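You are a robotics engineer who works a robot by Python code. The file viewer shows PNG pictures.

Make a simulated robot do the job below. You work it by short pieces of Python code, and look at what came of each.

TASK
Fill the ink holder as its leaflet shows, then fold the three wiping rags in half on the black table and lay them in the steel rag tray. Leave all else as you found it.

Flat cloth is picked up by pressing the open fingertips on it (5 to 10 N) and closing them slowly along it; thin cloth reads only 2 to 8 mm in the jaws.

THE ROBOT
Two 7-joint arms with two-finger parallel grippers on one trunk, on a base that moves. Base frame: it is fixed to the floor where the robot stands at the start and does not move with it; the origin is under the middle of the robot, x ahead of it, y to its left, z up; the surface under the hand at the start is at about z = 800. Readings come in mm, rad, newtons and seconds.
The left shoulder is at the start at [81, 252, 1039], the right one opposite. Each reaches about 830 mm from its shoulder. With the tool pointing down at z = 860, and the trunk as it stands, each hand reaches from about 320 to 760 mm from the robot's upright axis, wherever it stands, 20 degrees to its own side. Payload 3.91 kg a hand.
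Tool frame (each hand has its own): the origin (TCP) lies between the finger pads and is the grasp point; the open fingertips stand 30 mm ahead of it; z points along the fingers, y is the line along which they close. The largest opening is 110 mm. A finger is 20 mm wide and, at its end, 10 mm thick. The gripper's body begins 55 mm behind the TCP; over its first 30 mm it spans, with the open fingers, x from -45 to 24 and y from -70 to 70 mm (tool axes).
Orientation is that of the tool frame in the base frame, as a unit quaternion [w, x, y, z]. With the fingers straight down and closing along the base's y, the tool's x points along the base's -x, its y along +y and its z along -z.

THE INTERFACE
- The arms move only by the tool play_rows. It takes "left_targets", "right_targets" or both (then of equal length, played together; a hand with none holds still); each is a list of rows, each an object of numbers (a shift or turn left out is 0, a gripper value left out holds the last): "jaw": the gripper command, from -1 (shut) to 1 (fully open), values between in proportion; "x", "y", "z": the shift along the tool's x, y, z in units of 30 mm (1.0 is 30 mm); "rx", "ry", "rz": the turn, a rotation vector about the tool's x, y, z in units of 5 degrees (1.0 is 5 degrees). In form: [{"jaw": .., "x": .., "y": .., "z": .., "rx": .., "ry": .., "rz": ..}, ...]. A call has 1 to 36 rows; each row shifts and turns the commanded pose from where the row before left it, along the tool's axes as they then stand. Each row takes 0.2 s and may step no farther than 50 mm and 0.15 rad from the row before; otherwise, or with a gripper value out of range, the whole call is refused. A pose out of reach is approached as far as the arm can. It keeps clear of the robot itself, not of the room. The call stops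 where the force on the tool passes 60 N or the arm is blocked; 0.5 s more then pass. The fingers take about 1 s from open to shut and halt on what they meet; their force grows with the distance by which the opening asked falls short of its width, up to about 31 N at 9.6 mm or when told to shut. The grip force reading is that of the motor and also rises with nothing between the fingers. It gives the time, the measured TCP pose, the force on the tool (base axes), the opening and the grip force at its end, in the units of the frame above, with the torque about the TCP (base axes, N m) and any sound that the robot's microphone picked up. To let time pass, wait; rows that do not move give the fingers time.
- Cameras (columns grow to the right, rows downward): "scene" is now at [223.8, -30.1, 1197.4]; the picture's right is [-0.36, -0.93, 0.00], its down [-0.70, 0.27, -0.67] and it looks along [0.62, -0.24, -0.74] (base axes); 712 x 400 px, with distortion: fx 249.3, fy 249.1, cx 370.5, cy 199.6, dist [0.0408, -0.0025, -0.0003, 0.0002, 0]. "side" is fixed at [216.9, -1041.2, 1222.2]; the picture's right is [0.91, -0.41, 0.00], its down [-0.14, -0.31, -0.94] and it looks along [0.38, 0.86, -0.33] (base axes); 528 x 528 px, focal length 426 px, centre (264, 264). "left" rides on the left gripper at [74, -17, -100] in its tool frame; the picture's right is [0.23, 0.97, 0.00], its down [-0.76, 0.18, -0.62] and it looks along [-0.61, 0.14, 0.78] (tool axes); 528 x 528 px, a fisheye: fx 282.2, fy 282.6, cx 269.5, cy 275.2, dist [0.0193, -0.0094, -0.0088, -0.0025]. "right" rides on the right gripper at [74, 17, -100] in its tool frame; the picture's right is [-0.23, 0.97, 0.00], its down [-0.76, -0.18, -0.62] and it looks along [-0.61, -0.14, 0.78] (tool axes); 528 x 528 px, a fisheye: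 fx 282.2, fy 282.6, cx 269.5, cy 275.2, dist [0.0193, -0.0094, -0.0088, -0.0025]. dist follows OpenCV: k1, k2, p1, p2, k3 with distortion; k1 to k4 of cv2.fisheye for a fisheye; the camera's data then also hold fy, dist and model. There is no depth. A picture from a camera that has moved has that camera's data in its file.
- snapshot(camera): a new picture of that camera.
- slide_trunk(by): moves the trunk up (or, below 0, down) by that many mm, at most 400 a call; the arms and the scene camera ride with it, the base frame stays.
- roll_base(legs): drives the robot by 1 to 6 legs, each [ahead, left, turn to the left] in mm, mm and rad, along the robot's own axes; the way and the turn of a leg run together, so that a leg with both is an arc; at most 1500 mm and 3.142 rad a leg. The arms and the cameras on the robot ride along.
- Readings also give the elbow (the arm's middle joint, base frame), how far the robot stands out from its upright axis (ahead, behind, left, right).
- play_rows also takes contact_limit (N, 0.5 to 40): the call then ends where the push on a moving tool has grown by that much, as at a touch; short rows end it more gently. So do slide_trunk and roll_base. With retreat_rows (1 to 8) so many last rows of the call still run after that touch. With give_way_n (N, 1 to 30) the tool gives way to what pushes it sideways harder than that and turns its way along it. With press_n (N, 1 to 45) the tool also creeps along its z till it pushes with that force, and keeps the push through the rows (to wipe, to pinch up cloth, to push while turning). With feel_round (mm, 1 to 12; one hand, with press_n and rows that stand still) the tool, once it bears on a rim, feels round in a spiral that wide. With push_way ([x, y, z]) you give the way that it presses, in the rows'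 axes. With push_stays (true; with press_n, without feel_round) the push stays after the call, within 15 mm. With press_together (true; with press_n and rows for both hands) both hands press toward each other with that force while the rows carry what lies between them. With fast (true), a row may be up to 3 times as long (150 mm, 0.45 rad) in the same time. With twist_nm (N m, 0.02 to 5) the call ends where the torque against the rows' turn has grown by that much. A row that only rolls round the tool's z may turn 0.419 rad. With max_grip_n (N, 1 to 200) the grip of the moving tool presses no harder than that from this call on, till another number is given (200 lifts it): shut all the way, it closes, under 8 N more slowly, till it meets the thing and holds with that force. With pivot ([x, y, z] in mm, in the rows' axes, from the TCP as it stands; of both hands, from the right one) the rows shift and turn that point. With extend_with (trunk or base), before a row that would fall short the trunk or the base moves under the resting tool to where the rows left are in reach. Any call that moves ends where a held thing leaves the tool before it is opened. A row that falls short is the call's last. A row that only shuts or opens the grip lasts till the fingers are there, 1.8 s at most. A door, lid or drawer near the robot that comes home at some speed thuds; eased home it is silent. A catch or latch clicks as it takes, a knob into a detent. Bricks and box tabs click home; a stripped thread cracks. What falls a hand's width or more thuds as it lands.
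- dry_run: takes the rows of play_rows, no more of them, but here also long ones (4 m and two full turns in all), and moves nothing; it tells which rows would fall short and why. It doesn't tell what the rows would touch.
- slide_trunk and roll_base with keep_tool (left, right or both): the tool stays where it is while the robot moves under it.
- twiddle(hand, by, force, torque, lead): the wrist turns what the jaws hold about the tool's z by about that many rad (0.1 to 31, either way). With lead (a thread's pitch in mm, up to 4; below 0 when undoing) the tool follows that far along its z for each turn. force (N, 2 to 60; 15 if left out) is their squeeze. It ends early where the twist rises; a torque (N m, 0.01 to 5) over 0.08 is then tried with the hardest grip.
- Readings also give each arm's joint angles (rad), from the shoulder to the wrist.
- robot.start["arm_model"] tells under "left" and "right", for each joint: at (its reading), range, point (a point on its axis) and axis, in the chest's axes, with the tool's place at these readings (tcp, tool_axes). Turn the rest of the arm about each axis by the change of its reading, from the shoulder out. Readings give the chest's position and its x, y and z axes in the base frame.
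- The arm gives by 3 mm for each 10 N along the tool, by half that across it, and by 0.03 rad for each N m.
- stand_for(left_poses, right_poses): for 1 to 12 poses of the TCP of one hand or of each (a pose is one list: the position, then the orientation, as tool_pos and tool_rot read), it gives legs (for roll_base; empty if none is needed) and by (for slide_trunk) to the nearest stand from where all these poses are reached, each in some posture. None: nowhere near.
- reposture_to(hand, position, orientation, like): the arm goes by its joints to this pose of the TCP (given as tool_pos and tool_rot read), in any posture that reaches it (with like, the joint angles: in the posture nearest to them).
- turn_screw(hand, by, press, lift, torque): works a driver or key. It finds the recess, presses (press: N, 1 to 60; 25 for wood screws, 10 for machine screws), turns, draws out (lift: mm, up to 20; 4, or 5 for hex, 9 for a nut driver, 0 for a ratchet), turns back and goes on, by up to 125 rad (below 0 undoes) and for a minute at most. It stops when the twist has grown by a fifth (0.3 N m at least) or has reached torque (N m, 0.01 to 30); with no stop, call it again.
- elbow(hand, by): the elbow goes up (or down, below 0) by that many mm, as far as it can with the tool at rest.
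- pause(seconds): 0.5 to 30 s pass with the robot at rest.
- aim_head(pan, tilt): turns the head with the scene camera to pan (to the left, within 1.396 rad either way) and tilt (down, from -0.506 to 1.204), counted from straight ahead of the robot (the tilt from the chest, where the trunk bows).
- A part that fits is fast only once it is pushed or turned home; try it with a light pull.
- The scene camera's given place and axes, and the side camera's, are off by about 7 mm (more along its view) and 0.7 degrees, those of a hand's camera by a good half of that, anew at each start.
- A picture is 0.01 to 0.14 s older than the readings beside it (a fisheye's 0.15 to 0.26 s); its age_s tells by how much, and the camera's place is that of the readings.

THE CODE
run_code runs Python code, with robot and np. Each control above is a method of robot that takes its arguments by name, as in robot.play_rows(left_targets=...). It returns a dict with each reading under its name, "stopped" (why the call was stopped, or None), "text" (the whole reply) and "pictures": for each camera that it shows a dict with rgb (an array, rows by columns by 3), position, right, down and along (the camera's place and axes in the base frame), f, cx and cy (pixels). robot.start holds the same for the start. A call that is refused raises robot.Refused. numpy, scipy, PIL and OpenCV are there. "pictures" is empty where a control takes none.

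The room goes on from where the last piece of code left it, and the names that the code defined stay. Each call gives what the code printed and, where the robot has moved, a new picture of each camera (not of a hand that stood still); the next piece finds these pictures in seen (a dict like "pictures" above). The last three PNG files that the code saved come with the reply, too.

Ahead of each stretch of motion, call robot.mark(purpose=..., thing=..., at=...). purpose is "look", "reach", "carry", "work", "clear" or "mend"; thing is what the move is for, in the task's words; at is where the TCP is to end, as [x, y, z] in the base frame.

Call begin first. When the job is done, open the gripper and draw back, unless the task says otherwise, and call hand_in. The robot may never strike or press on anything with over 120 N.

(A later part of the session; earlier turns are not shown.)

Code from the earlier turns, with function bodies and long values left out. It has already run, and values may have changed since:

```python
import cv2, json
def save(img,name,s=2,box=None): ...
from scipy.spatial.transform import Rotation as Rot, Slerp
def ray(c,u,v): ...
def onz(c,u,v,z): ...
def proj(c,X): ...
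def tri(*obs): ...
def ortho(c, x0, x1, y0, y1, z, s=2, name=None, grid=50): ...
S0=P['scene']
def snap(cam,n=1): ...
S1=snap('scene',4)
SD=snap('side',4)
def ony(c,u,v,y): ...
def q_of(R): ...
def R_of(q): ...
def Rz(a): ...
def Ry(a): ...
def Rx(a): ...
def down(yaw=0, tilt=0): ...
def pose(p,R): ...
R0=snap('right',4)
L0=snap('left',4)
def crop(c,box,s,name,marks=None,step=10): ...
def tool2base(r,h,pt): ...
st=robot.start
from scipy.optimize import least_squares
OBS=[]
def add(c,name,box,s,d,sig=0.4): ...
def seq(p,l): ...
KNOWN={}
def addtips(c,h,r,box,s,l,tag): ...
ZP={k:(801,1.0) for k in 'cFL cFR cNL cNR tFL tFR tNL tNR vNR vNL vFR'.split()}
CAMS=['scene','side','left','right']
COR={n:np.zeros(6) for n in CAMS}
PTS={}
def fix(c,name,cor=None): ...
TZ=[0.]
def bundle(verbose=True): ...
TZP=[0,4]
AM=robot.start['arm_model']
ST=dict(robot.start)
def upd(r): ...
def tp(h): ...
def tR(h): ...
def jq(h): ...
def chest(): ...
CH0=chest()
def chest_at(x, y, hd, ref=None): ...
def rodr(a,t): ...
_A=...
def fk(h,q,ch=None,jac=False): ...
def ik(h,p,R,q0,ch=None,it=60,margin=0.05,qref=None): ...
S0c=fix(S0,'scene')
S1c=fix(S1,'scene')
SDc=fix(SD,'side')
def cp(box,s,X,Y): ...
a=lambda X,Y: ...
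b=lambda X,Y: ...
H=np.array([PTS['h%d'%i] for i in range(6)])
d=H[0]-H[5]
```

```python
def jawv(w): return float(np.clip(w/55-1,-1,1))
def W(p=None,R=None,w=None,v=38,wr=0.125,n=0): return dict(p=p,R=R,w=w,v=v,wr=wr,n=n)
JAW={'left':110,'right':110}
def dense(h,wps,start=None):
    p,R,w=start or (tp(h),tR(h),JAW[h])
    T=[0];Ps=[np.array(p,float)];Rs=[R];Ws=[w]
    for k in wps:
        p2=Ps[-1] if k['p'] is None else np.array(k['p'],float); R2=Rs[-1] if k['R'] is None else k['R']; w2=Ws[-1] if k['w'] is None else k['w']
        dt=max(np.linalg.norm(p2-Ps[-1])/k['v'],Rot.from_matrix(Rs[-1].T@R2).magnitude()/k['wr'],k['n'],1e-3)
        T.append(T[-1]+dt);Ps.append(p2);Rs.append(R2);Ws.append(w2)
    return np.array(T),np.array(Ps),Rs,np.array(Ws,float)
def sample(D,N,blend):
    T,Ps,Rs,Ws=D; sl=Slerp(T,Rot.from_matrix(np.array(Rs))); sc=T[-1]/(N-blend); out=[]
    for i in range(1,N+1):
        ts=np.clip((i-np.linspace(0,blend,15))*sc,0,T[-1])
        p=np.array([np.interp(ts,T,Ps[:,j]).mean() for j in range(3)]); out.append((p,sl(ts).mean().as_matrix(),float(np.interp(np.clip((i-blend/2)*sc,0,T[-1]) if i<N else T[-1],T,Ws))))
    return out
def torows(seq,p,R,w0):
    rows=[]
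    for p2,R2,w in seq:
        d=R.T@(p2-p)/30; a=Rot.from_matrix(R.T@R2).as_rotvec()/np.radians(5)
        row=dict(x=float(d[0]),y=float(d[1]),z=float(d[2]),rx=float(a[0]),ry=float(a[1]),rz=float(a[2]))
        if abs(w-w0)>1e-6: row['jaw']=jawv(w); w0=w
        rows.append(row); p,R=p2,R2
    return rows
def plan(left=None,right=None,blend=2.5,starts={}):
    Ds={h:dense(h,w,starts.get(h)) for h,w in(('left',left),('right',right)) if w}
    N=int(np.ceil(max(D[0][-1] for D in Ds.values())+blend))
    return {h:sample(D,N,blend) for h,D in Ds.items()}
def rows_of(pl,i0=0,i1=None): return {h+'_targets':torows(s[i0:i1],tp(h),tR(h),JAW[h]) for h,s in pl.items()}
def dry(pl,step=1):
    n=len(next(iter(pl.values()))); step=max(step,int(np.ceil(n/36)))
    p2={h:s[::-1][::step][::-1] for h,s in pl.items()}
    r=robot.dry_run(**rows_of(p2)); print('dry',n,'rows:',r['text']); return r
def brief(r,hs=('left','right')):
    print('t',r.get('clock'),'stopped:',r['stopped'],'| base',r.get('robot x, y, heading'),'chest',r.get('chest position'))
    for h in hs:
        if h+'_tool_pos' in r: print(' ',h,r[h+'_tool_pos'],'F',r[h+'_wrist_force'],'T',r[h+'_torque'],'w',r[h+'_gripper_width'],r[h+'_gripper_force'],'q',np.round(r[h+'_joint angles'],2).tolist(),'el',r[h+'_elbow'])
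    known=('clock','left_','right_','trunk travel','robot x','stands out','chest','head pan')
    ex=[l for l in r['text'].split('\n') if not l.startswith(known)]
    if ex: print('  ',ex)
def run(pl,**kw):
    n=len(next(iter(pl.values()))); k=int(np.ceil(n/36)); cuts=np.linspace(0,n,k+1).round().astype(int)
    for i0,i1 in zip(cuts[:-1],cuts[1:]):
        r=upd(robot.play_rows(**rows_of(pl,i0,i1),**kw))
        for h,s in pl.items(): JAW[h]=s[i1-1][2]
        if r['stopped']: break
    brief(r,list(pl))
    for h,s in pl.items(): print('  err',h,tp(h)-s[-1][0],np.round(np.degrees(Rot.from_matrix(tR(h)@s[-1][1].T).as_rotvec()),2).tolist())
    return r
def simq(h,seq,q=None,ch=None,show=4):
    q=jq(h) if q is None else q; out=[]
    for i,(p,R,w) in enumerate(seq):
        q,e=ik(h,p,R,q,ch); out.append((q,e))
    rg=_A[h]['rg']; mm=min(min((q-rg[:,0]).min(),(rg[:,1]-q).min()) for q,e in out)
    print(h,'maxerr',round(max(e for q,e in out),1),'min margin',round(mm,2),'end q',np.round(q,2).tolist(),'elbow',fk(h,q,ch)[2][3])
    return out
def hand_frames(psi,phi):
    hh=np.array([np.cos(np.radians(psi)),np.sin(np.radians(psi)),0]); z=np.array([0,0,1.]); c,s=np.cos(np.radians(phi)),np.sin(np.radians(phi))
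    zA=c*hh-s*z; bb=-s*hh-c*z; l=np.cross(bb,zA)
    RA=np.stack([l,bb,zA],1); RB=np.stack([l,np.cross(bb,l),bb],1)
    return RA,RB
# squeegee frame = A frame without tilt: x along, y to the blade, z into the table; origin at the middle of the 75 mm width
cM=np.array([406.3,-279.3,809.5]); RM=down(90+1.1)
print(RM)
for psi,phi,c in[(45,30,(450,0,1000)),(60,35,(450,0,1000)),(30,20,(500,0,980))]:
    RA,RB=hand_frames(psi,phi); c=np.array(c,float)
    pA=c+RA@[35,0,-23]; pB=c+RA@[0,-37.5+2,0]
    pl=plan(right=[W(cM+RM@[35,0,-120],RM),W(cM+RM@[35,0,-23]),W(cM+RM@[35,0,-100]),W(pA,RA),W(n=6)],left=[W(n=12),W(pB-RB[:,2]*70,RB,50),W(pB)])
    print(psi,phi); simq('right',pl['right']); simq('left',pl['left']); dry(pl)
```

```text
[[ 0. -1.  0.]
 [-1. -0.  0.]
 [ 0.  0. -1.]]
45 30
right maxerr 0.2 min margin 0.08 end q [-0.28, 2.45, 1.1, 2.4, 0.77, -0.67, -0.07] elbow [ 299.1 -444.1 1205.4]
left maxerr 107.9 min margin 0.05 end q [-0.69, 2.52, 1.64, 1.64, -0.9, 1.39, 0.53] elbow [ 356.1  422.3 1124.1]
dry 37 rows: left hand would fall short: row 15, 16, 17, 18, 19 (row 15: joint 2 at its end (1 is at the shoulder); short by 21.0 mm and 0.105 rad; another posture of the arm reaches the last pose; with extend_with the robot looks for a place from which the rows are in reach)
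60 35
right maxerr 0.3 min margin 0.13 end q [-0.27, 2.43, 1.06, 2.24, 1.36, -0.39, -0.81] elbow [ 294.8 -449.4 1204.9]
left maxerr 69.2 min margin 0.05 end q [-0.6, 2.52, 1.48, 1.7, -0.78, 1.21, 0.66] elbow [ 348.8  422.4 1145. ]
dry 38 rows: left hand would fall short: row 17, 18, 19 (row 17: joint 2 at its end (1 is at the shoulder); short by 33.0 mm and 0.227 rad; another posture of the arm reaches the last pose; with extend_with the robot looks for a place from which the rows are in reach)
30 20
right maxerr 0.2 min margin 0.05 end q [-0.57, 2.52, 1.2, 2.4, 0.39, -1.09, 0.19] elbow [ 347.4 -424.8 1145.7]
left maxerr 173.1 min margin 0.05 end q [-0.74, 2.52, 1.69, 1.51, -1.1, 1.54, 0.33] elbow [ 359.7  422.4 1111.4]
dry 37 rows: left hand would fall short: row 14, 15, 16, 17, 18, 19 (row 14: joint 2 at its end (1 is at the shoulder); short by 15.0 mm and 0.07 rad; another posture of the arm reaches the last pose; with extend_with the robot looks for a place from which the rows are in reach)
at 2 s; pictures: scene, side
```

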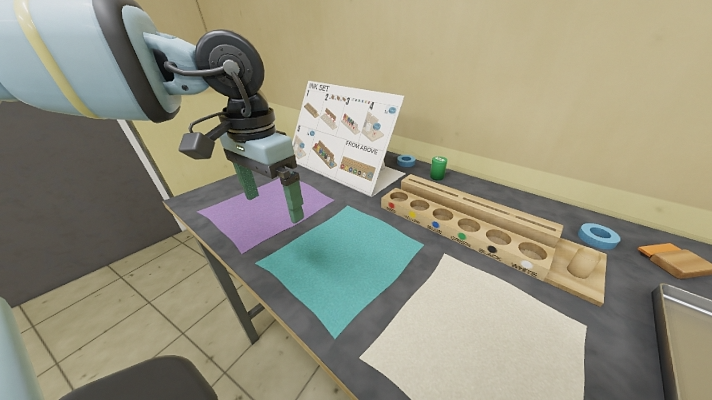

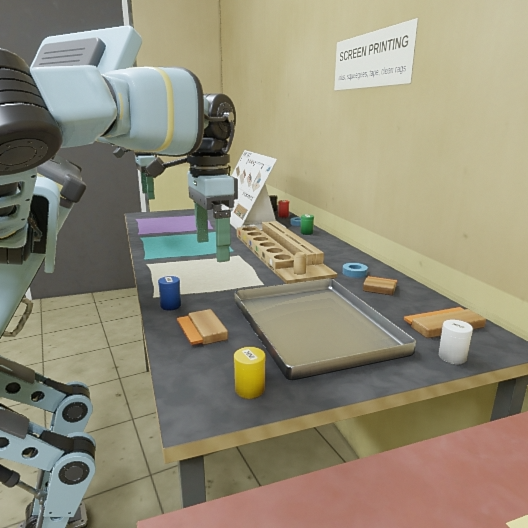

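```python
rng=np.random.default_rng(0)
def margin(h,q): rg=_A[h]['rg']; return float(np.minimum(q-rg[:,0],rg[:,1]-q).min())
def sols(h,p,R,ch=None,n=60,minel=900,top=2,quiet=False):
    rg=_A[h]['rg']; fam={}
    for i in range(n):
        q0=rg[:,0]+(rg[:,1]-rg[:,0])*rng.uniform(.1,.9,7)
        q,e=ik(h,np.array(p,float),R,q0,ch,it=50)
        if e<1:
            el=fk(h,q,ch)[2][3]
            if el[2]>minel: fam.setdefault(('up' if q[1]>np.pi/2 else 'nat',int(np.sign(q[5]))),[]).append((margin(h,q),q,el))
    for k in fam:
        fam[k].sort(key=lambda t:-t[0])
        if not quiet:
            for m,q,el in fam[k][:top]: print('  ',h,k,round(m,2),np.round(q,2).tolist(),el.round())
    return fam
TH=-4.65
U=Rz(TH)[:,0];V=Rz(TH)[:,1];Z=np.array([0,0,1.])
print('front edge u',[float(onz(S0c,u/2.5,v/2.5,799.5)@U) for u,v in[(1648,636),(1000,840),(560,992)]],'left corner',onz(S1c,408/2.5,503/2.5,799.5),'back',onz(S1c,1779/2.5,612/2.5,799.5)@U)
ch1=chest_at(190,-120,TH)
print('large slot');sols('left',(832,268,930),down(90+TH),ch1,top=1)
print('med slot');sols('left',(820,120,930),down(90+TH),ch1,top=1)
print('small slot');sols('left',(811,10,930),down(90+TH),ch1,top=1)
print('large pick');sols('right',(845,-450,833),down(-5,20),ch1,top=1)
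print('small pick');sols('right',(880,-245,833),down(45,25),ch1,top=1)
print('med pick');sols('right',cM+RM@[35,0,-23],RM,top=1)
for psi,phi,c in[(45,30,(450,0,1000)),(60,35,(450,0,1000))]:
    RA,RB=hand_frames(psi,phi); c=np.array(c,float)
    pA=c+RA@[35,0,-23]; pB=c+RA@[0,-37.5+2,0]
    print(psi,phi);sols('right',pA,RA,top=1);sols('left',pB,RB,top=1)
```

```text
front edge u [315.5346030945103, 313.7640632043976, 314.2265294867118] left corner [388.3 910.8 799.5] back 1027.7851158671701
large slot
   left ('nat', -1) 0.34 [2.38, 0.9, -1.69, 1.18, 1.68, -1.67, 1.85] [ 536.  348. 1086.]
   left ('nat', 1) 0.32 [2.65, 0.83, -2.19, 1.19, -1.18, 1.48, -1.34] [ 531.  336. 1138.]
   left ('up', -1) 0.31 [-0.67, 2.25, 1.28, 1.18, 1.77, -1.61, 1.84] [ 534.  346. 1103.]
   left ('up', 1) 0.21 [-0.42, 2.35, 0.78, 1.19, -1.07, 1.41, -1.37] [ 531.  327. 1155.]
med slot
   left ('up', -1) 0.15 [-0.76, 2.42, 1.45, 1.37, 1.73, -1.64, 2.21] [ 571.  300. 1096.]
   left ('up', 1) 0.12 [-0.61, 2.45, 1.2, 1.37, -1.27, 1.51, -0.96] [ 565.  294. 1129.]
   left ('nat', 1) 0.42 [2.44, 0.71, -1.79, 1.37, -1.35, 1.58, -0.94] [ 568.  299. 1109.]
   left ('nat', -1) 0.27 [2.26, 0.72, -1.49, 1.37, 1.61, -1.73, 2.22] [ 575.  300. 1069.]
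small slot
   left ('nat', -1) 0.34 [2.62, 0.43, -2.11, 1.35, 2.06, -1.37, 2.32] [ 587.  217. 1166.]
   left ('nat', 1) 0.49 [2.48, 0.49, -1.85, 1.35, -1.27, 1.51, -0.76] [ 596.  231. 1128.]
large pick
   right ('nat', 1) 0.51 [1.88, 0.66, -1.2, 1.37, -2.04, 1.44, -2.49] [ 507. -583.  974.]
   right ('nat', -1) 0.58 [1.89, 0.67, -1.22, 1.37, 1.12, -1.43, 0.65] [ 507. -583.  976.]
   right ('up', -1) 0.09 [-0.83, 2.47, 1.23, 1.37, 1.5, -1.09, 0.75] [ 512. -584. 1073.]
   right ('up', 1) 0.05 [-0.71, 2.52, 1.02, 1.37, -1.51, 0.98, -2.39] [ 515. -574. 1100.]
small pick
   right ('nat', -1) 0.71 [2.07, 0.31, -1.52, 1.09, 1.53, -1.12, -0.09] [ 569. -477. 1013.]
   right ('nat', 1) 0.16 [2.49, 0.14, -2.41, 1.09, -0.69, 0.68, 2.8] [ 570. -430. 1126.]
med pick
   right ('up', 1) 0.27 [-0.66, 1.93, 1.15, 2.25, -1.56, 1.41, 2.56] [ 220. -555. 1072.]
   right ('nat', -1) 0.27 [2.14, 1.24, -1.61, 2.25, 1.53, -1.53, -0.58] [ 218. -558. 1036.]
   right ('nat', 1) 0.27 [2.61, 1.19, -2.15, 2.25, -1.54, 1.35, 2.56] [ 221. -552. 1089.]
   right ('up', -1) 0.27 [-0.44, 1.98, 0.89, 2.25, 1.62, -1.3, -0.58] [ 223. -549. 1102.]
45 30
   right ('up', -1) 0.11 [-0.36, 2.42, 1.17, 2.4, 0.81, -0.72, -0.14] [ 306. -450. 1188.]
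   right ('nat', -1) 0.11 [2.7, 0.74, -1.87, 2.4, 0.84, -0.77, -0.21] [ 313. -456. 1168.]
   right ('nat', 1) 0.11 [2.61, 0.76, -1.78, 2.4, -2.28, 0.83, 2.86] [ 320. -460. 1148.]
   right ('up', 1) 0.11 [-0.94, 2.38, 1.79, 2.4, -2.23, 1.07, 2.62] [ 343. -460. 1057.]
   left ('nat', -1) 0.25 [2.5, 0.38, -1.59, 1.52, 2.37, -1.5, -2.75] [ 383.  347. 1148.]
   left ('nat', 1) 0.38 [2.33, 0.36, -1.34, 1.53, -0.94, 1.63, 0.51] [ 398.  342. 1100.]
60 35
   right ('up', 1) 0.22 [-0.81, 2.35, 1.67, 2.24, -1.81, 0.81, 2.16] [ 332. -469. 1086.]
   right ('nat', -1) 0.27 [2.12, 0.76, -1.24, 2.24, 1.3, -0.96, -1.03] [ 342. -462. 1040.]
   right ('up', -1) 0.18 [-0.39, 2.39, 1.19, 2.24, 1.36, -0.49, -0.86] [ 305. -459. 1177.]
   right ('nat', 1) 0.27 [2.45, 0.8, -1.6, 2.24, -1.8, 0.72, 2.19] [ 325. -470. 1111.]
   left ('nat', -1) 0.56 [2.31, 0.47, -1.34, 1.65, 2.2, -1.45, -2.41] [ 386.  377. 1093.]
   left ('nat', 1) 0.58 [2.38, 0.49, -1.44, 1.66, -0.88, 1.39, 0.69] [ 381.  381. 1112.]
at 2 s; pictures: none, as the robot has not moved
```

```python
def jpath(h,q1,q0=None,ch=None,n=9):
    q0=jq(h) if q0 is None else q0
    for s in np.linspace(0,1,n):
        p,R,pts=fk(h,q0+(q1-q0)*s,ch); print('  ',round(s,2),p.round(),'z',np.round(R[:,2],2).tolist(),'el',pts[3].round(),'wr',pts[5].round())
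pH=cM+RM@[35,0,-23-110]
qR,e=ik('right',pH,RM,np.array([2.4,1.2,-1.9,2.25,1.53,-1.5,-0.58]));print(np.round(qR,2),e); jpath('right',qR)
RA,RB=hand_frames(65,38); cH=np.array([470,-10,1000.])
pA=cH+RA@[35,0,-23]; pB=cH+RA@[0,-35.5,0]
pB0=pB-RB[:,2]*90
qL,e=ik('left',pB0,RB,np.array([2.5,0.55,-1.6,1.66,-0.88,1.39,0.69]));print(np.round(qL,2).tolist(),e); jpath('left',qL)
```

```text
[ 2.6  1.2 -1.8  2.2  1.8 -1.7 -0.6] 0.2641382776910292
   0.0 [ 413. -363. 1030.] z [0.0, -0.0, -1.0] el [ 149. -523. 1224.] wr [ 413. -363. 1220.]
   0.12 [ 390. -414. 1023.] z [0.03, 0.05, -1.0] el [ 101. -547. 1195.] wr [ 383. -423. 1213.]
   0.25 [ 372. -439. 1001.] z [0.05, 0.13, -0.99] el [  73. -566. 1154.] wr [ 361. -463. 1189.]
   0.38 [ 365. -439.  974.] z [0.06, 0.22, -0.97] el [  67. -579. 1109.] wr [ 355. -480. 1159.]
   0.5 [ 370. -420.  950.] z [0.04, 0.28, -0.96] el [  82. -585. 1070.] wr [ 362. -473. 1132.]
   0.62 [ 381. -388.  935.] z [0.01, 0.3, -0.95] el [ 113. -585. 1046.] wr [ 379. -445. 1116.]
   0.75 [ 392. -354.  930.] z [-0.02, 0.26, -0.96] el [ 152. -579. 1042.] wr [ 396. -404. 1113.]
   0.88 [ 401. -327.  933.] z [-0.02, 0.16, -0.99] el [ 189. -568. 1060.] wr [ 406. -357. 1121.]
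   1.0 [ 407. -314.  942.] z [0.0, -0.0, -1.0] el [ 215. -553. 1096.] wr [ 407. -314. 1132.]
[2.53, 0.52, -1.49, 1.44, -0.72, 1.5, 0.6] 0.15329438220597014
   0.0 [425. 402. 994.] z [0.0, 0.0, -1.0] el [ 152.  547. 1179.] wr [ 424.  402. 1184.]
   0.12 [417. 439. 989.] z [0.07, -0.22, -0.97] el [ 112.  572. 1129.] wr [ 404.  481. 1174.]
   0.25 [423. 443. 974.] z [0.12, -0.45, -0.88] el [ 105.  584. 1068.] wr [ 400.  529. 1141.]
   0.38 [447. 415. 962.] z [0.13, -0.65, -0.75] el [ 131.  581. 1014.] wr [ 423.  538. 1105.]
   0.5 [480. 359. 967.] z [0.06, -0.78, -0.62] el [183. 565. 981.] wr [ 468.  507. 1085.]
   0.62 [508. 284. 992.] z [-0.06, -0.84, -0.55] el [248. 535. 980.] wr [ 519.  443. 1095.]
   0.75 [ 520.  202. 1029.] z [-0.19, -0.81, -0.56] el [ 309.  495. 1012.] wr [ 556.  355. 1134.]
   0.88 [ 516.  123. 1067.] z [-0.27, -0.71, -0.65] el [ 351.  446. 1073.] wr [ 567.  259. 1190.]
   1.0 [ 503.   60. 1099.] z [-0.26, -0.56, -0.79] el [ 364.  391. 1151.] wr [ 552.  166. 1249.]
at 2 s; pictures: none, as the robot has not moved
```

```python
def repost(h,p,R,like):
    r=upd(robot.reposture_to(hand=h,position=[float(v) for v in p],orientation=q_of(R),like=[float(v) for v in like])); brief(r,[h]); print('  err',tp(h)-p,np.round(np.degrees(Rot.from_matrix(tR(h)@R.T).as_rotvec()),2).tolist()); return r
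def mark(pu,th,at): robot.mark(purpose=pu,thing=th,at=[float(round(v)) for v in at])
mark('reach','medium squeegee',cM+RM@[35,0,-23])
upd(robot.aim_head(pan=0.0,tilt=0.8))
r=repost('right',pH,RM,qR)
R1=snap('right',2); R1c=fix(R1,'right')
def sqpts(c,R,L):
    l=[]
    for x in(-L/2,L/2):
        l+=[(x,-37.5,-10),(x,12.5,-10),(x,37.5,-3.5),(x,12.5,-3.5),(x,37.5,3.5),(x,-37.5,10),(x,12.5,10)]
    return c+np.array(l)@R.T
crop(R1,(100,60,440,340),4,'a.png',proj(R1c,sqpts(cM,RM,110)))
```

```text
t 8.2 stopped: None | base [-0.1, -2.7, 0.001] chest [64.4, 0.1, 1049.5]
  right [406.3, -313.1, 942.5] F [-0.4, 0.1, -0.9] T [-0.04, 0.02, 0.03] w 109.9 0.0 q [2.5, 1.22, -1.63, 2.2, 1.82, -1.7, -0.59] el [214.3, -551.1, 1083.5]
  err [-0.7  1.2  0. ] [0.0, 0.0, -0.13]
at 8 s; pictures: scene, right, side, a.png
```

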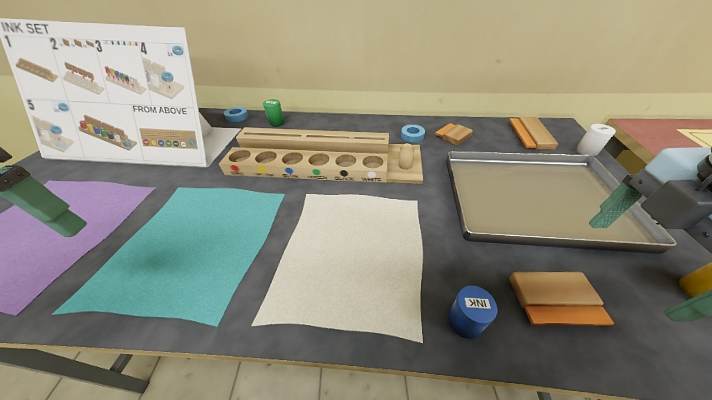

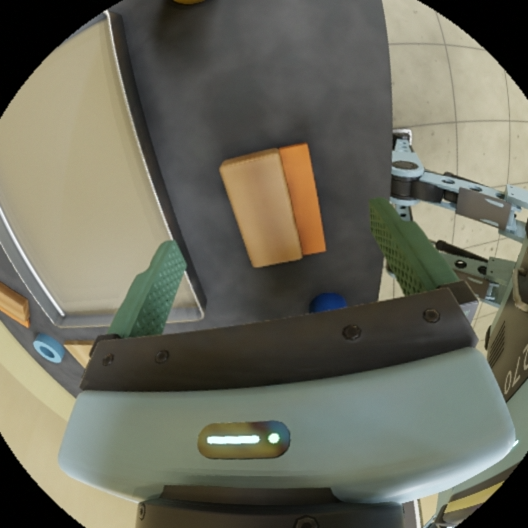

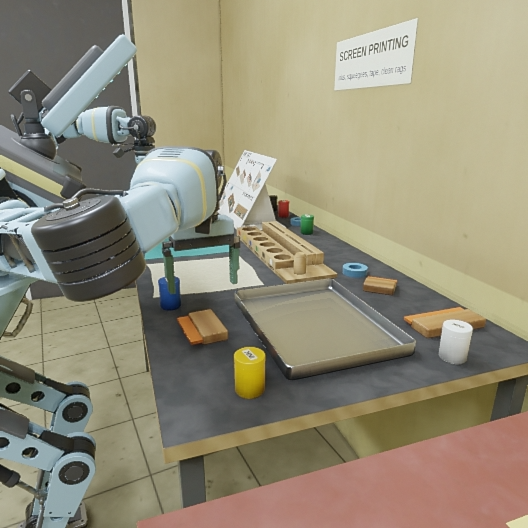

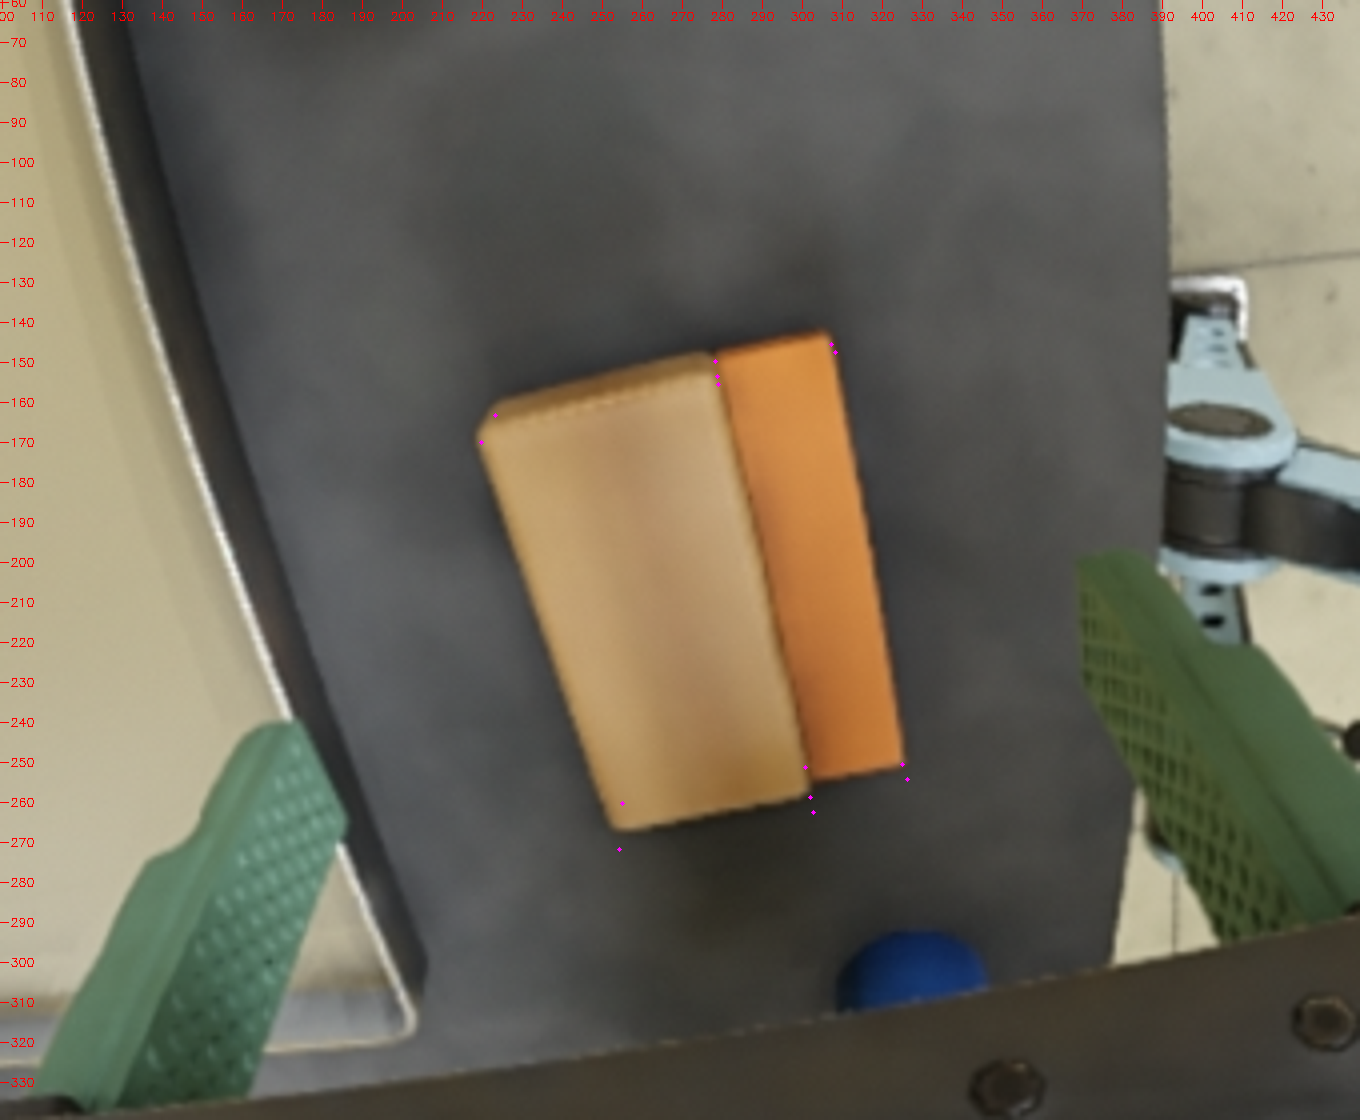

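```python
add(R1,'right',(100,60),4,dict(mKR=(477,432),mFR=(716,370),mKL=(613,832),mFL=(810,795),mBL=(905,765),mBR=(833,339)),0.6)
S2=snap('scene',3)
bundle()
for k in 'mKR mFR mKL mFL mBL mBR h0 h5 s2 s3'.split(): print(k,PTS[k],end='; ')
S2c=fix(S2,'scene')
crop(S2,(210,115,430,225),7,'a.png',proj(S2c,np.array(list(PTS.values()))))
crop(S2,(0,15,215,175),7,'b.png')
```

```text
scene [-0.54, -1.08, 8.18, 0.41, -0.53, 0.3]
side [-2.13, 1.99, -8.11, -0.09, -0.21, -0.33]
left [-0.39, 0.66, -1.96, -0.1, 0.15, 0.26]
right [1.3, -2.67, -5.67, -0.54, -0.39, -0.15]
table dz [np.float64(-3.3064639609360684)]
rms 0.3362166181161282
[('right', 'righttipa3', [1.2, -1.7])]
mKR [ 446.6 -334.8  817.3]; mFR [ 395.9 -335.8  815.9]; mKL [ 444.4 -226.4  817.6]; mFL [ 394.2 -226.8  816.4]; mBL [ 368.9 -226.   809.4]; mBR [ 371.  -336.7  810.1]; h0 [755.3 331.6 829.9]; h5 [728.7   0.7 830.2]; s2 [828.1 177.3 841.7]; s3 [819.6  63.1 841.8];
at 8 s; pictures: a.png, b.png
```

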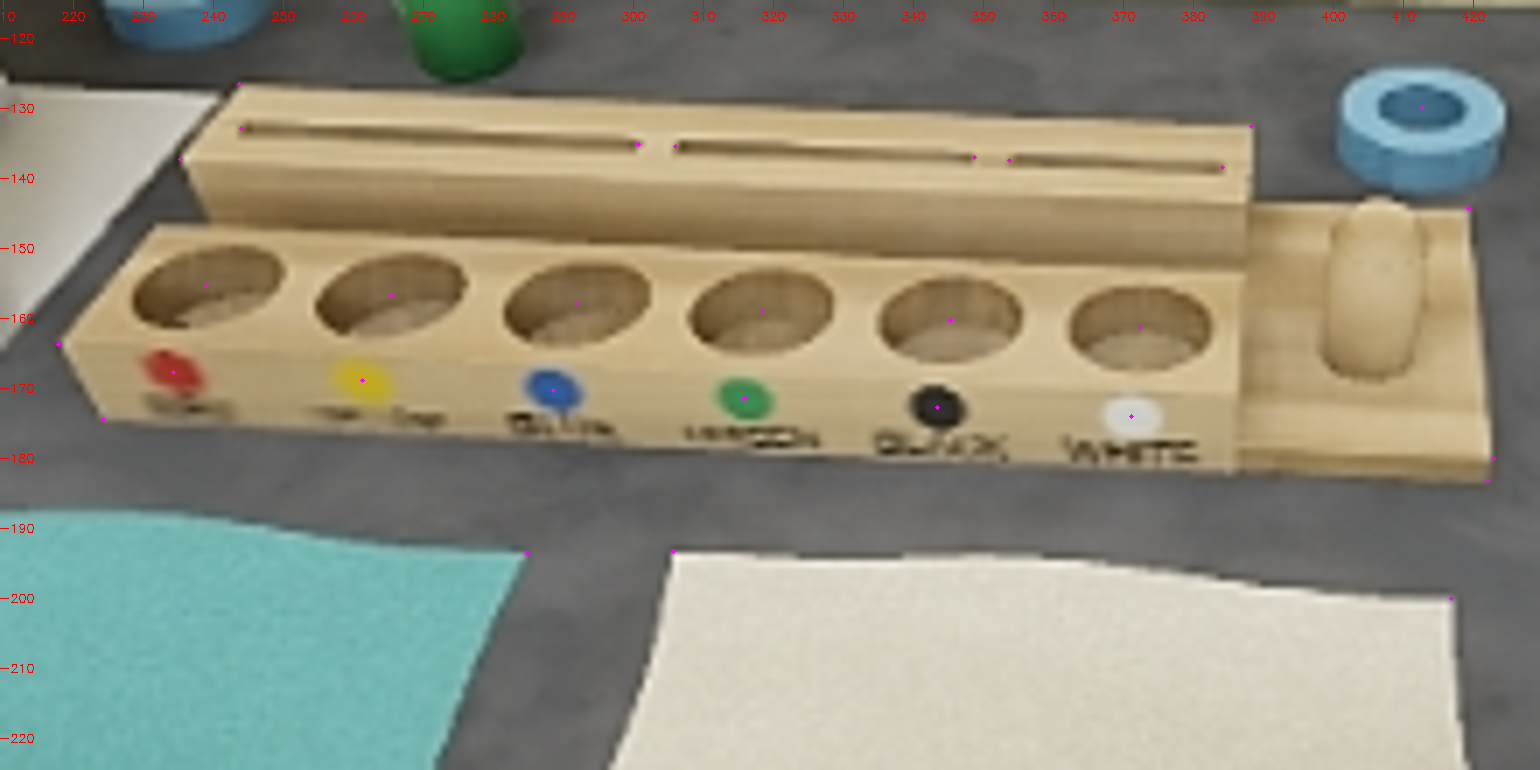

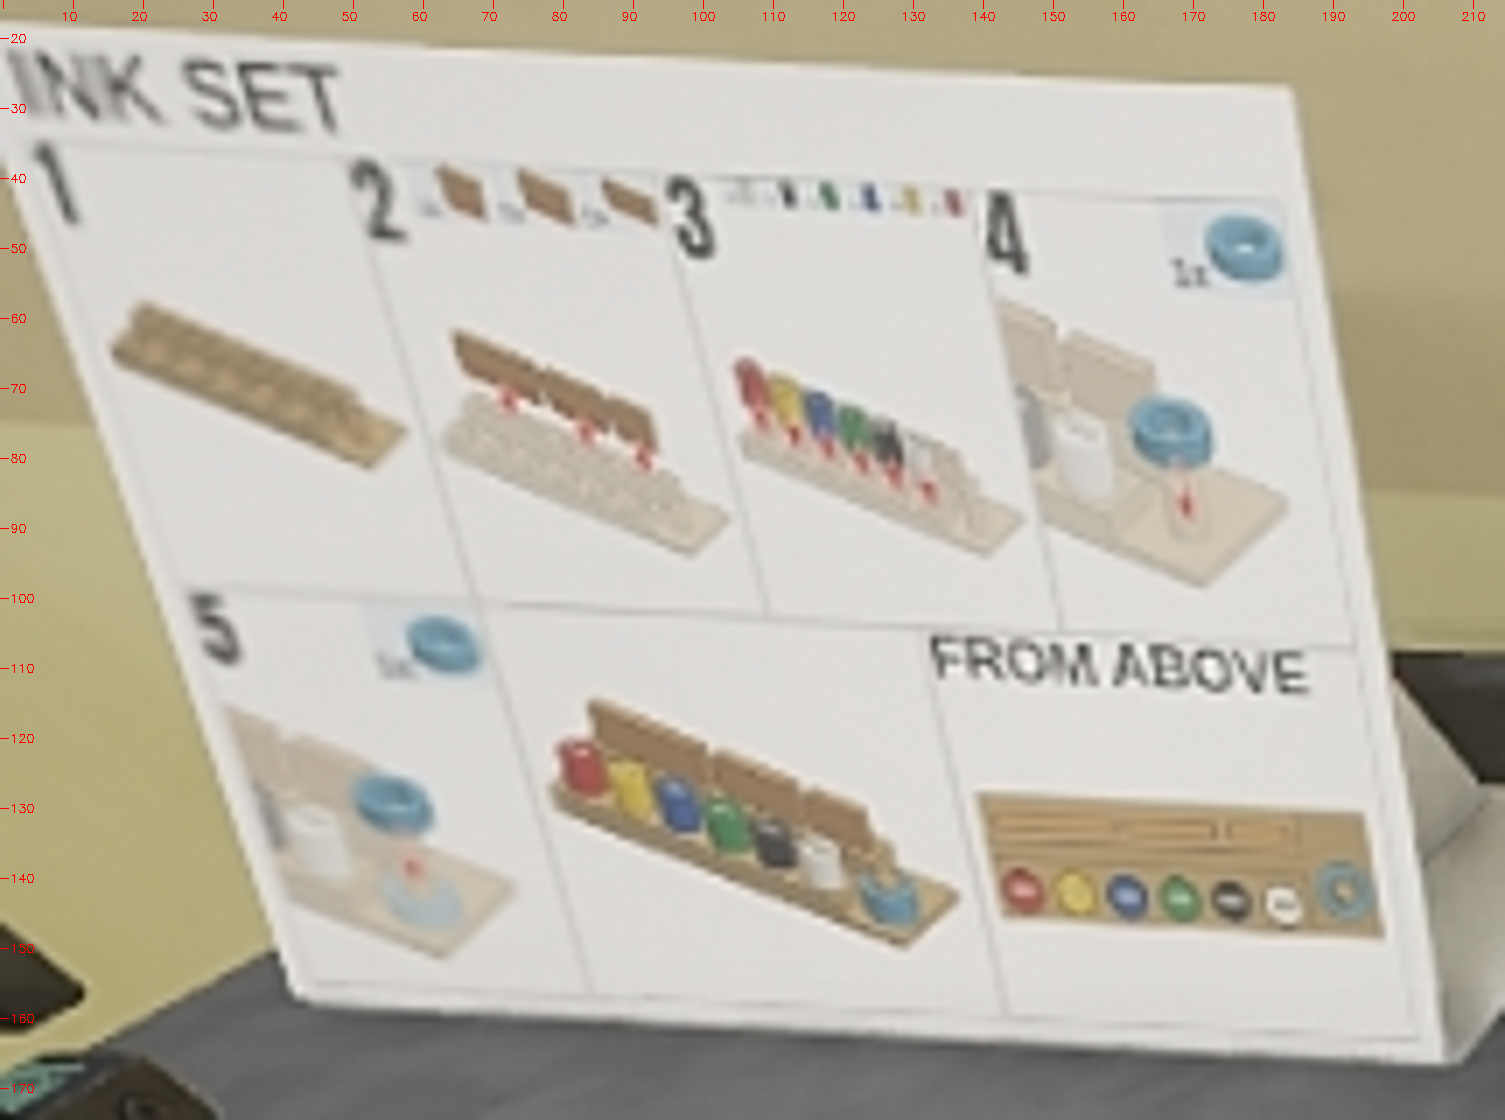

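```python
cM=np.array([407.6,-281.0,808.5]); RM=down(91.1)
g=cM+RM@[35,0,0]
r=run(plan(right=[W([g[0],g[1],880],RM,96),W([g[0],g[1],837],v=18)]))
R2=snap('right',2)
def touch(h,dist,lim=3,back=2,step=3,dirw=None,**kw):
    R=tR(h); d=R.T@(np.array([0,0,-1.]) if dirw is None else np.array(dirw,float)); n=int(np.ceil(dist/step)); s=dist/n/30
    rows=[dict(x=float(d[0]*s),y=float(d[1]*s),z=float(d[2]*s)) for i in range(n)]
    if back: rows.append(dict(x=float(-d[0]*back/30),y=float(-d[1]*back/30),z=float(-d[2]*back/30))); kw['retreat_rows']=1
    r=upd(robot.play_rows(**{h+'_targets':rows},contact_limit=lim,**kw)); brief(r,[h]); return r
r=touch('right',14,3,2.5,2)
```

```text
t 9.8 stopped: None | base [-0.1, -2.7, 0.001] chest [63.5, 1.0, 1050.0]
  right [410.2, -316.9, 837.0] F [0.5, 0.1, 0.2] T [0.0, -0.01, 0.0] w 96.3 0.2 q [2.32, 1.24, -1.79, 2.23, 1.57, -1.48, -0.61] el [219.5, -556.0, 1053.6]
   ["right joints allow a turn about the tool's z of: [3.491, -2.269]"]
  err right [ 1.9 -0.9  0. ] [0.16, 0.0, 0.36]
t 11.9 stopped: None | base [-0.1, -2.7, 0.001] chest [63.5, 1.0, 1050.0]
  right [409.6, -318.1, 833.0] F [0.8, -0.4, -0.1] T [-0.05, -0.01, 0.0] w 96.3 0.1 q [2.3, 1.24, -1.79, 2.23, 1.56, -1.48, -0.61] el [216.2, -559.2, 1050.2]
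   ["right joints allow a turn about the tool's z of: [3.491, -2.269]", 'a touch in row 6; it went on from row 8']
at 12 s; pictures: scene, right, side
```

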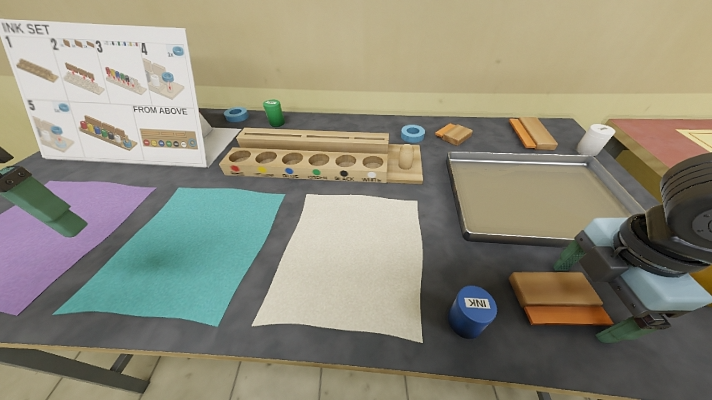

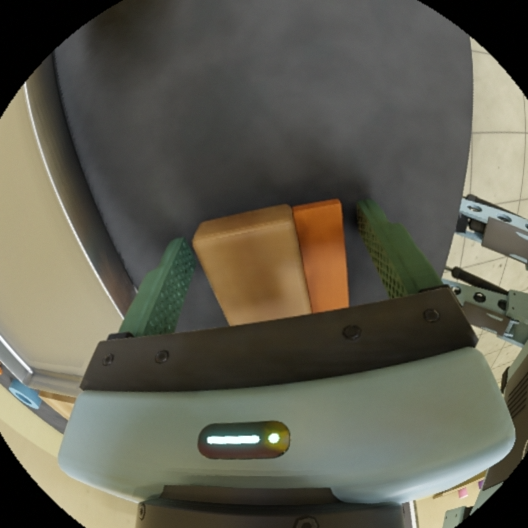

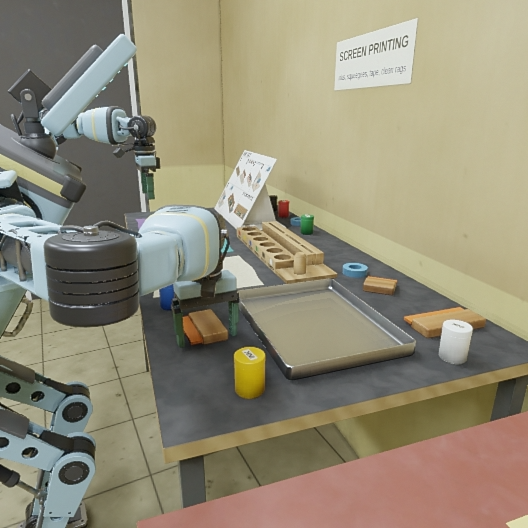

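```python
def grip(h,w=0,n=1,**kw):
    r=upd(robot.play_rows(**{h+'_targets':[dict(jaw=jawv(w))]+[{}]*(n-1)},**kw)); JAW[h]=w; brief(r,[h]); return r
S3=snap('scene',3)
r=grip('right',0)
S4=snap('scene',3); R3=snap('right',3)
def shift(c1,c2,box):
    g=lambda c: cv2.cvtColor(c['rgb'],cv2.COLOR_RGB2GRAY).astype(np.float32)[box[1]:box[3],box[0]:box[2]]
    M=np.eye(2,3,dtype=np.float32); cc,M=cv2.findTransformECC(g(c1),g(c2),M,cv2.MOTION_TRANSLATION,(3,100,1e-6),None,3); return M[:,2]
for c in(S3,S4):
    print(c['position'],np.round(c['along'],4).tolist(),'img shift',np.round(shift(S2,c,(210,115,430,225)),2).tolist(),'pred',np.round(proj(c,PTS['h3'])-proj(S2,PTS['h3']),2).tolist())
crop(R3,(140,160,420,350),5,'a.png',proj(fix(R3,'right'),sqpts(tp('right')+tR('right')@[-35,0,23],tR('right'),110)))
```

```text
t 13.0 stopped: None | base [-0.1, -2.7, 0.001] chest [63.5, 1.0, 1050.0]
  right [409.6, -318.1, 833.0] F [-0.1, 0.2, 1.0] T [-0.01, 0.0, -0.03] w 75.3 31.5 q [2.3, 1.24, -1.79, 2.23, 1.56, -1.48, -0.61] el [216.2, -559.2, 1050.2]
   ["right joints allow a turn about the tool's z of: [3.491, -2.269]"]
[ 231.5    0.  1201.1] [0.6973, -0.0004, -0.7168] img shift [0.07000000029802322, 0.28999999165534973] pred [[0.09, 0.28]]
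[ 231.5   -0.1 1201.1] [0.6973, -0.0004, -0.7168] img shift [0.05000000074505806, 0.2800000011920929] pred [[0.05, 0.28]]
at 13 s; pictures: scene, right, side, a.png
```

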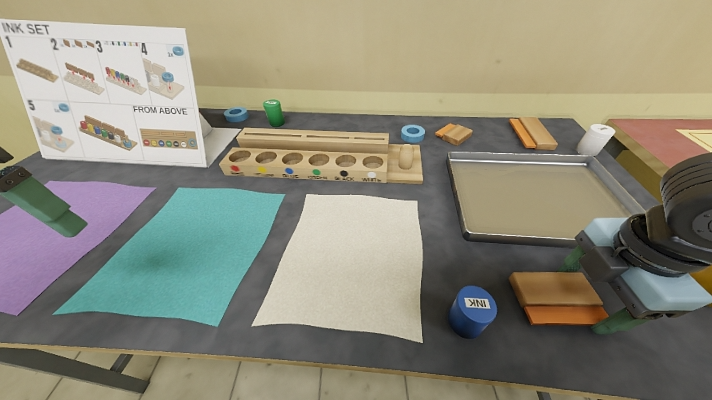

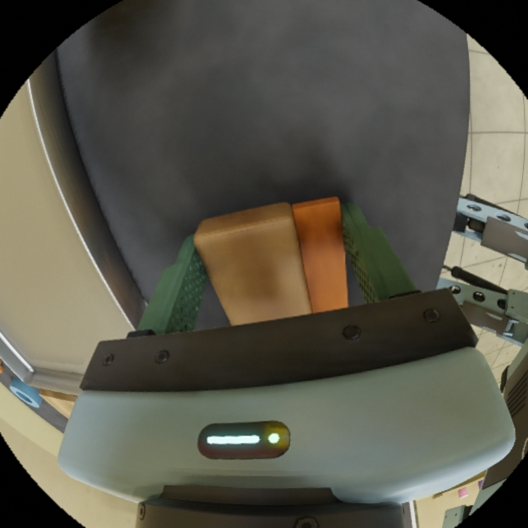

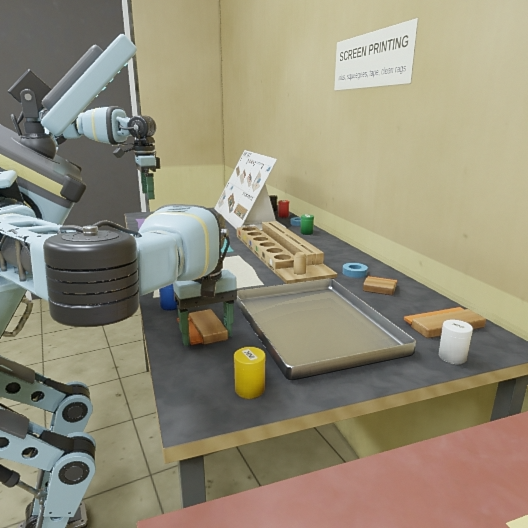

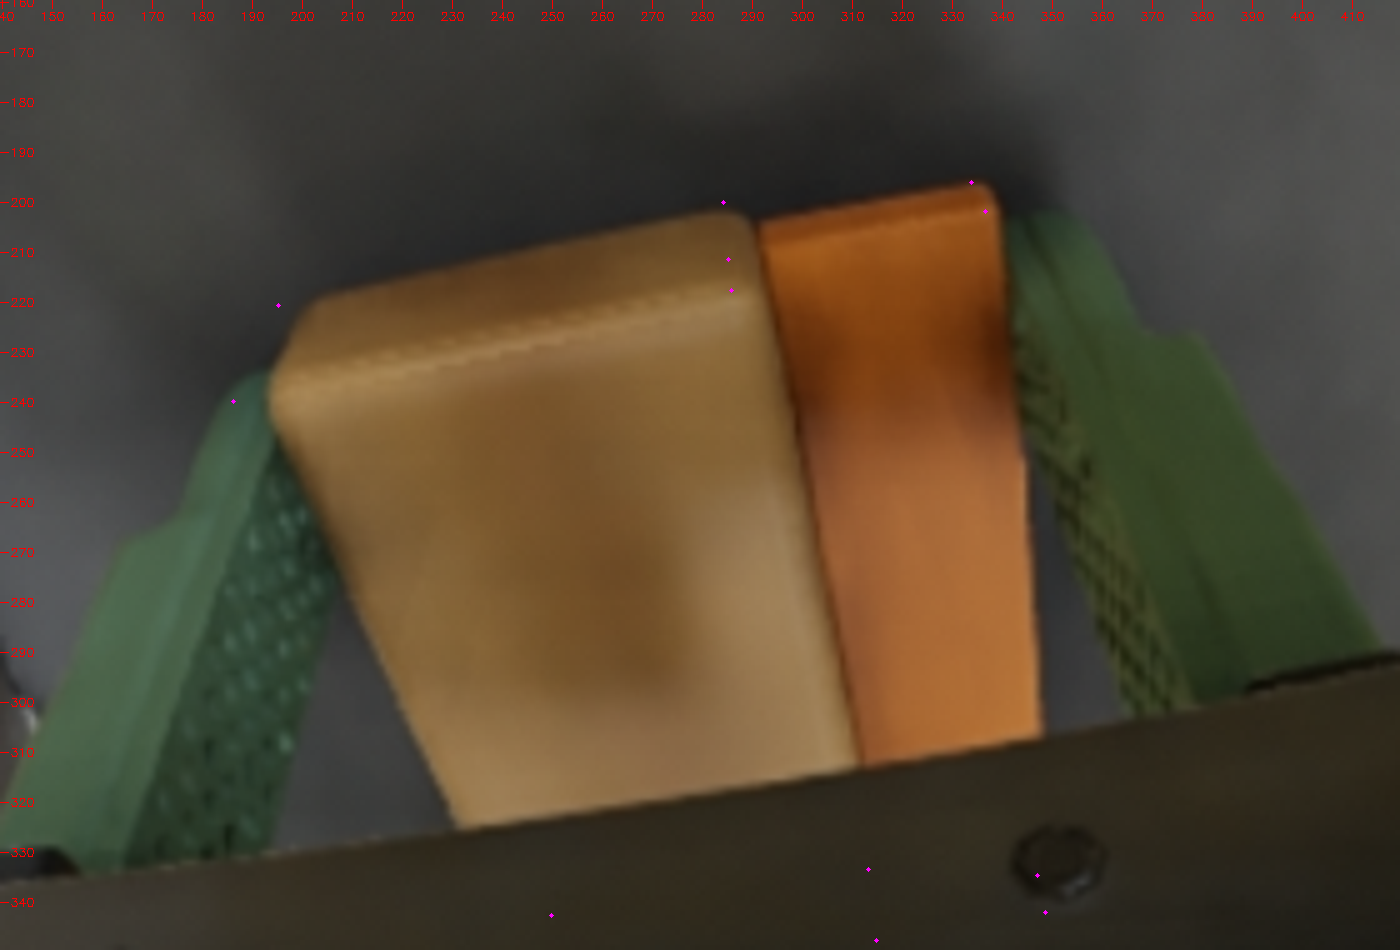

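```python
TZP=[0,0.4]
RA,RB=hand_frames(65,38); cH=np.array([470,-10,1000.])
pA=cH+RA@[35,0,-23]; pB=cH+RA@[0,-35.5,0]; pB0=pB-RB[:,2]*80
pl=plan(right=[W(tp('right')+[0,0,90],v=30),W(pA,RA)])
simq('right',pl['right']); d=dry(pl)
mark('carry','medium squeegee',pA)
if 'short' not in d['text']:
    r=run(pl)
    qL,e=ik('left',pB0,RB,np.array([2.45,0.55,-1.5,1.5,-0.8,1.45,0.6]))
    mark('reach','medium squeegee',pB)
    r=repost('left',pB0,RB,qL)
    L1=snap('left',2); S5=snap('scene',2)
    sq=sqpts(tp('right')+tR('right')@[-35,0,23],tR('right'),110)
    crop(L1,(100,60,440,340),4,'a.png',proj(fix(L1,'left'),sq))
    crop(S5,(230,60,560,300),4,'b.png',proj(fix(S5,'scene'),sq))
```

```text
right maxerr 0.1 min margin 0.25 end q [2.31, 0.79, -1.45, 2.1, 1.56, -0.83, -1.29] elbow [ 332.9 -465.5 1081.4]
dry 17 rows: every row is in reach
t 16.8 stopped: None | base [-0.1, -2.7, 0.001] chest [63.1, -0.6, 1051.1]
  right [493.4, -38.8, 1012.2] F [0.6, -0.2, -0.7] T [-0.07, -0.04, 0.02] w 75.3 31.4 q [2.3, 0.78, -1.44, 2.11, 1.54, -0.84, -1.27] el [335.5, -460.7, 1082.3]
   ["right joints allow a turn about the tool's z of: [4.189, -1.745]"]
  err right [-0.7  2.4 -2. ] [-0.39, -0.01, -0.1]
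t 22.2 stopped: None | base [-0.1, -2.7, 0.001] chest [64.2, 0.1, 1049.7]
  left [500.4, 53.9, 1091.9] F [-0.8, -0.5, 0.1] T [-0.06, 0.01, -0.03] w 109.8 0.0 q [2.47, 0.51, -1.42, 1.45, -0.78, 1.51, 0.65] el [371.7, 388.2, 1139.5]
  err [ 0.3 -0.5  0.9] [0.06, -0.3, 0.07]
at 22 s; pictures: scene, right, left, side, a.png, b.png
```

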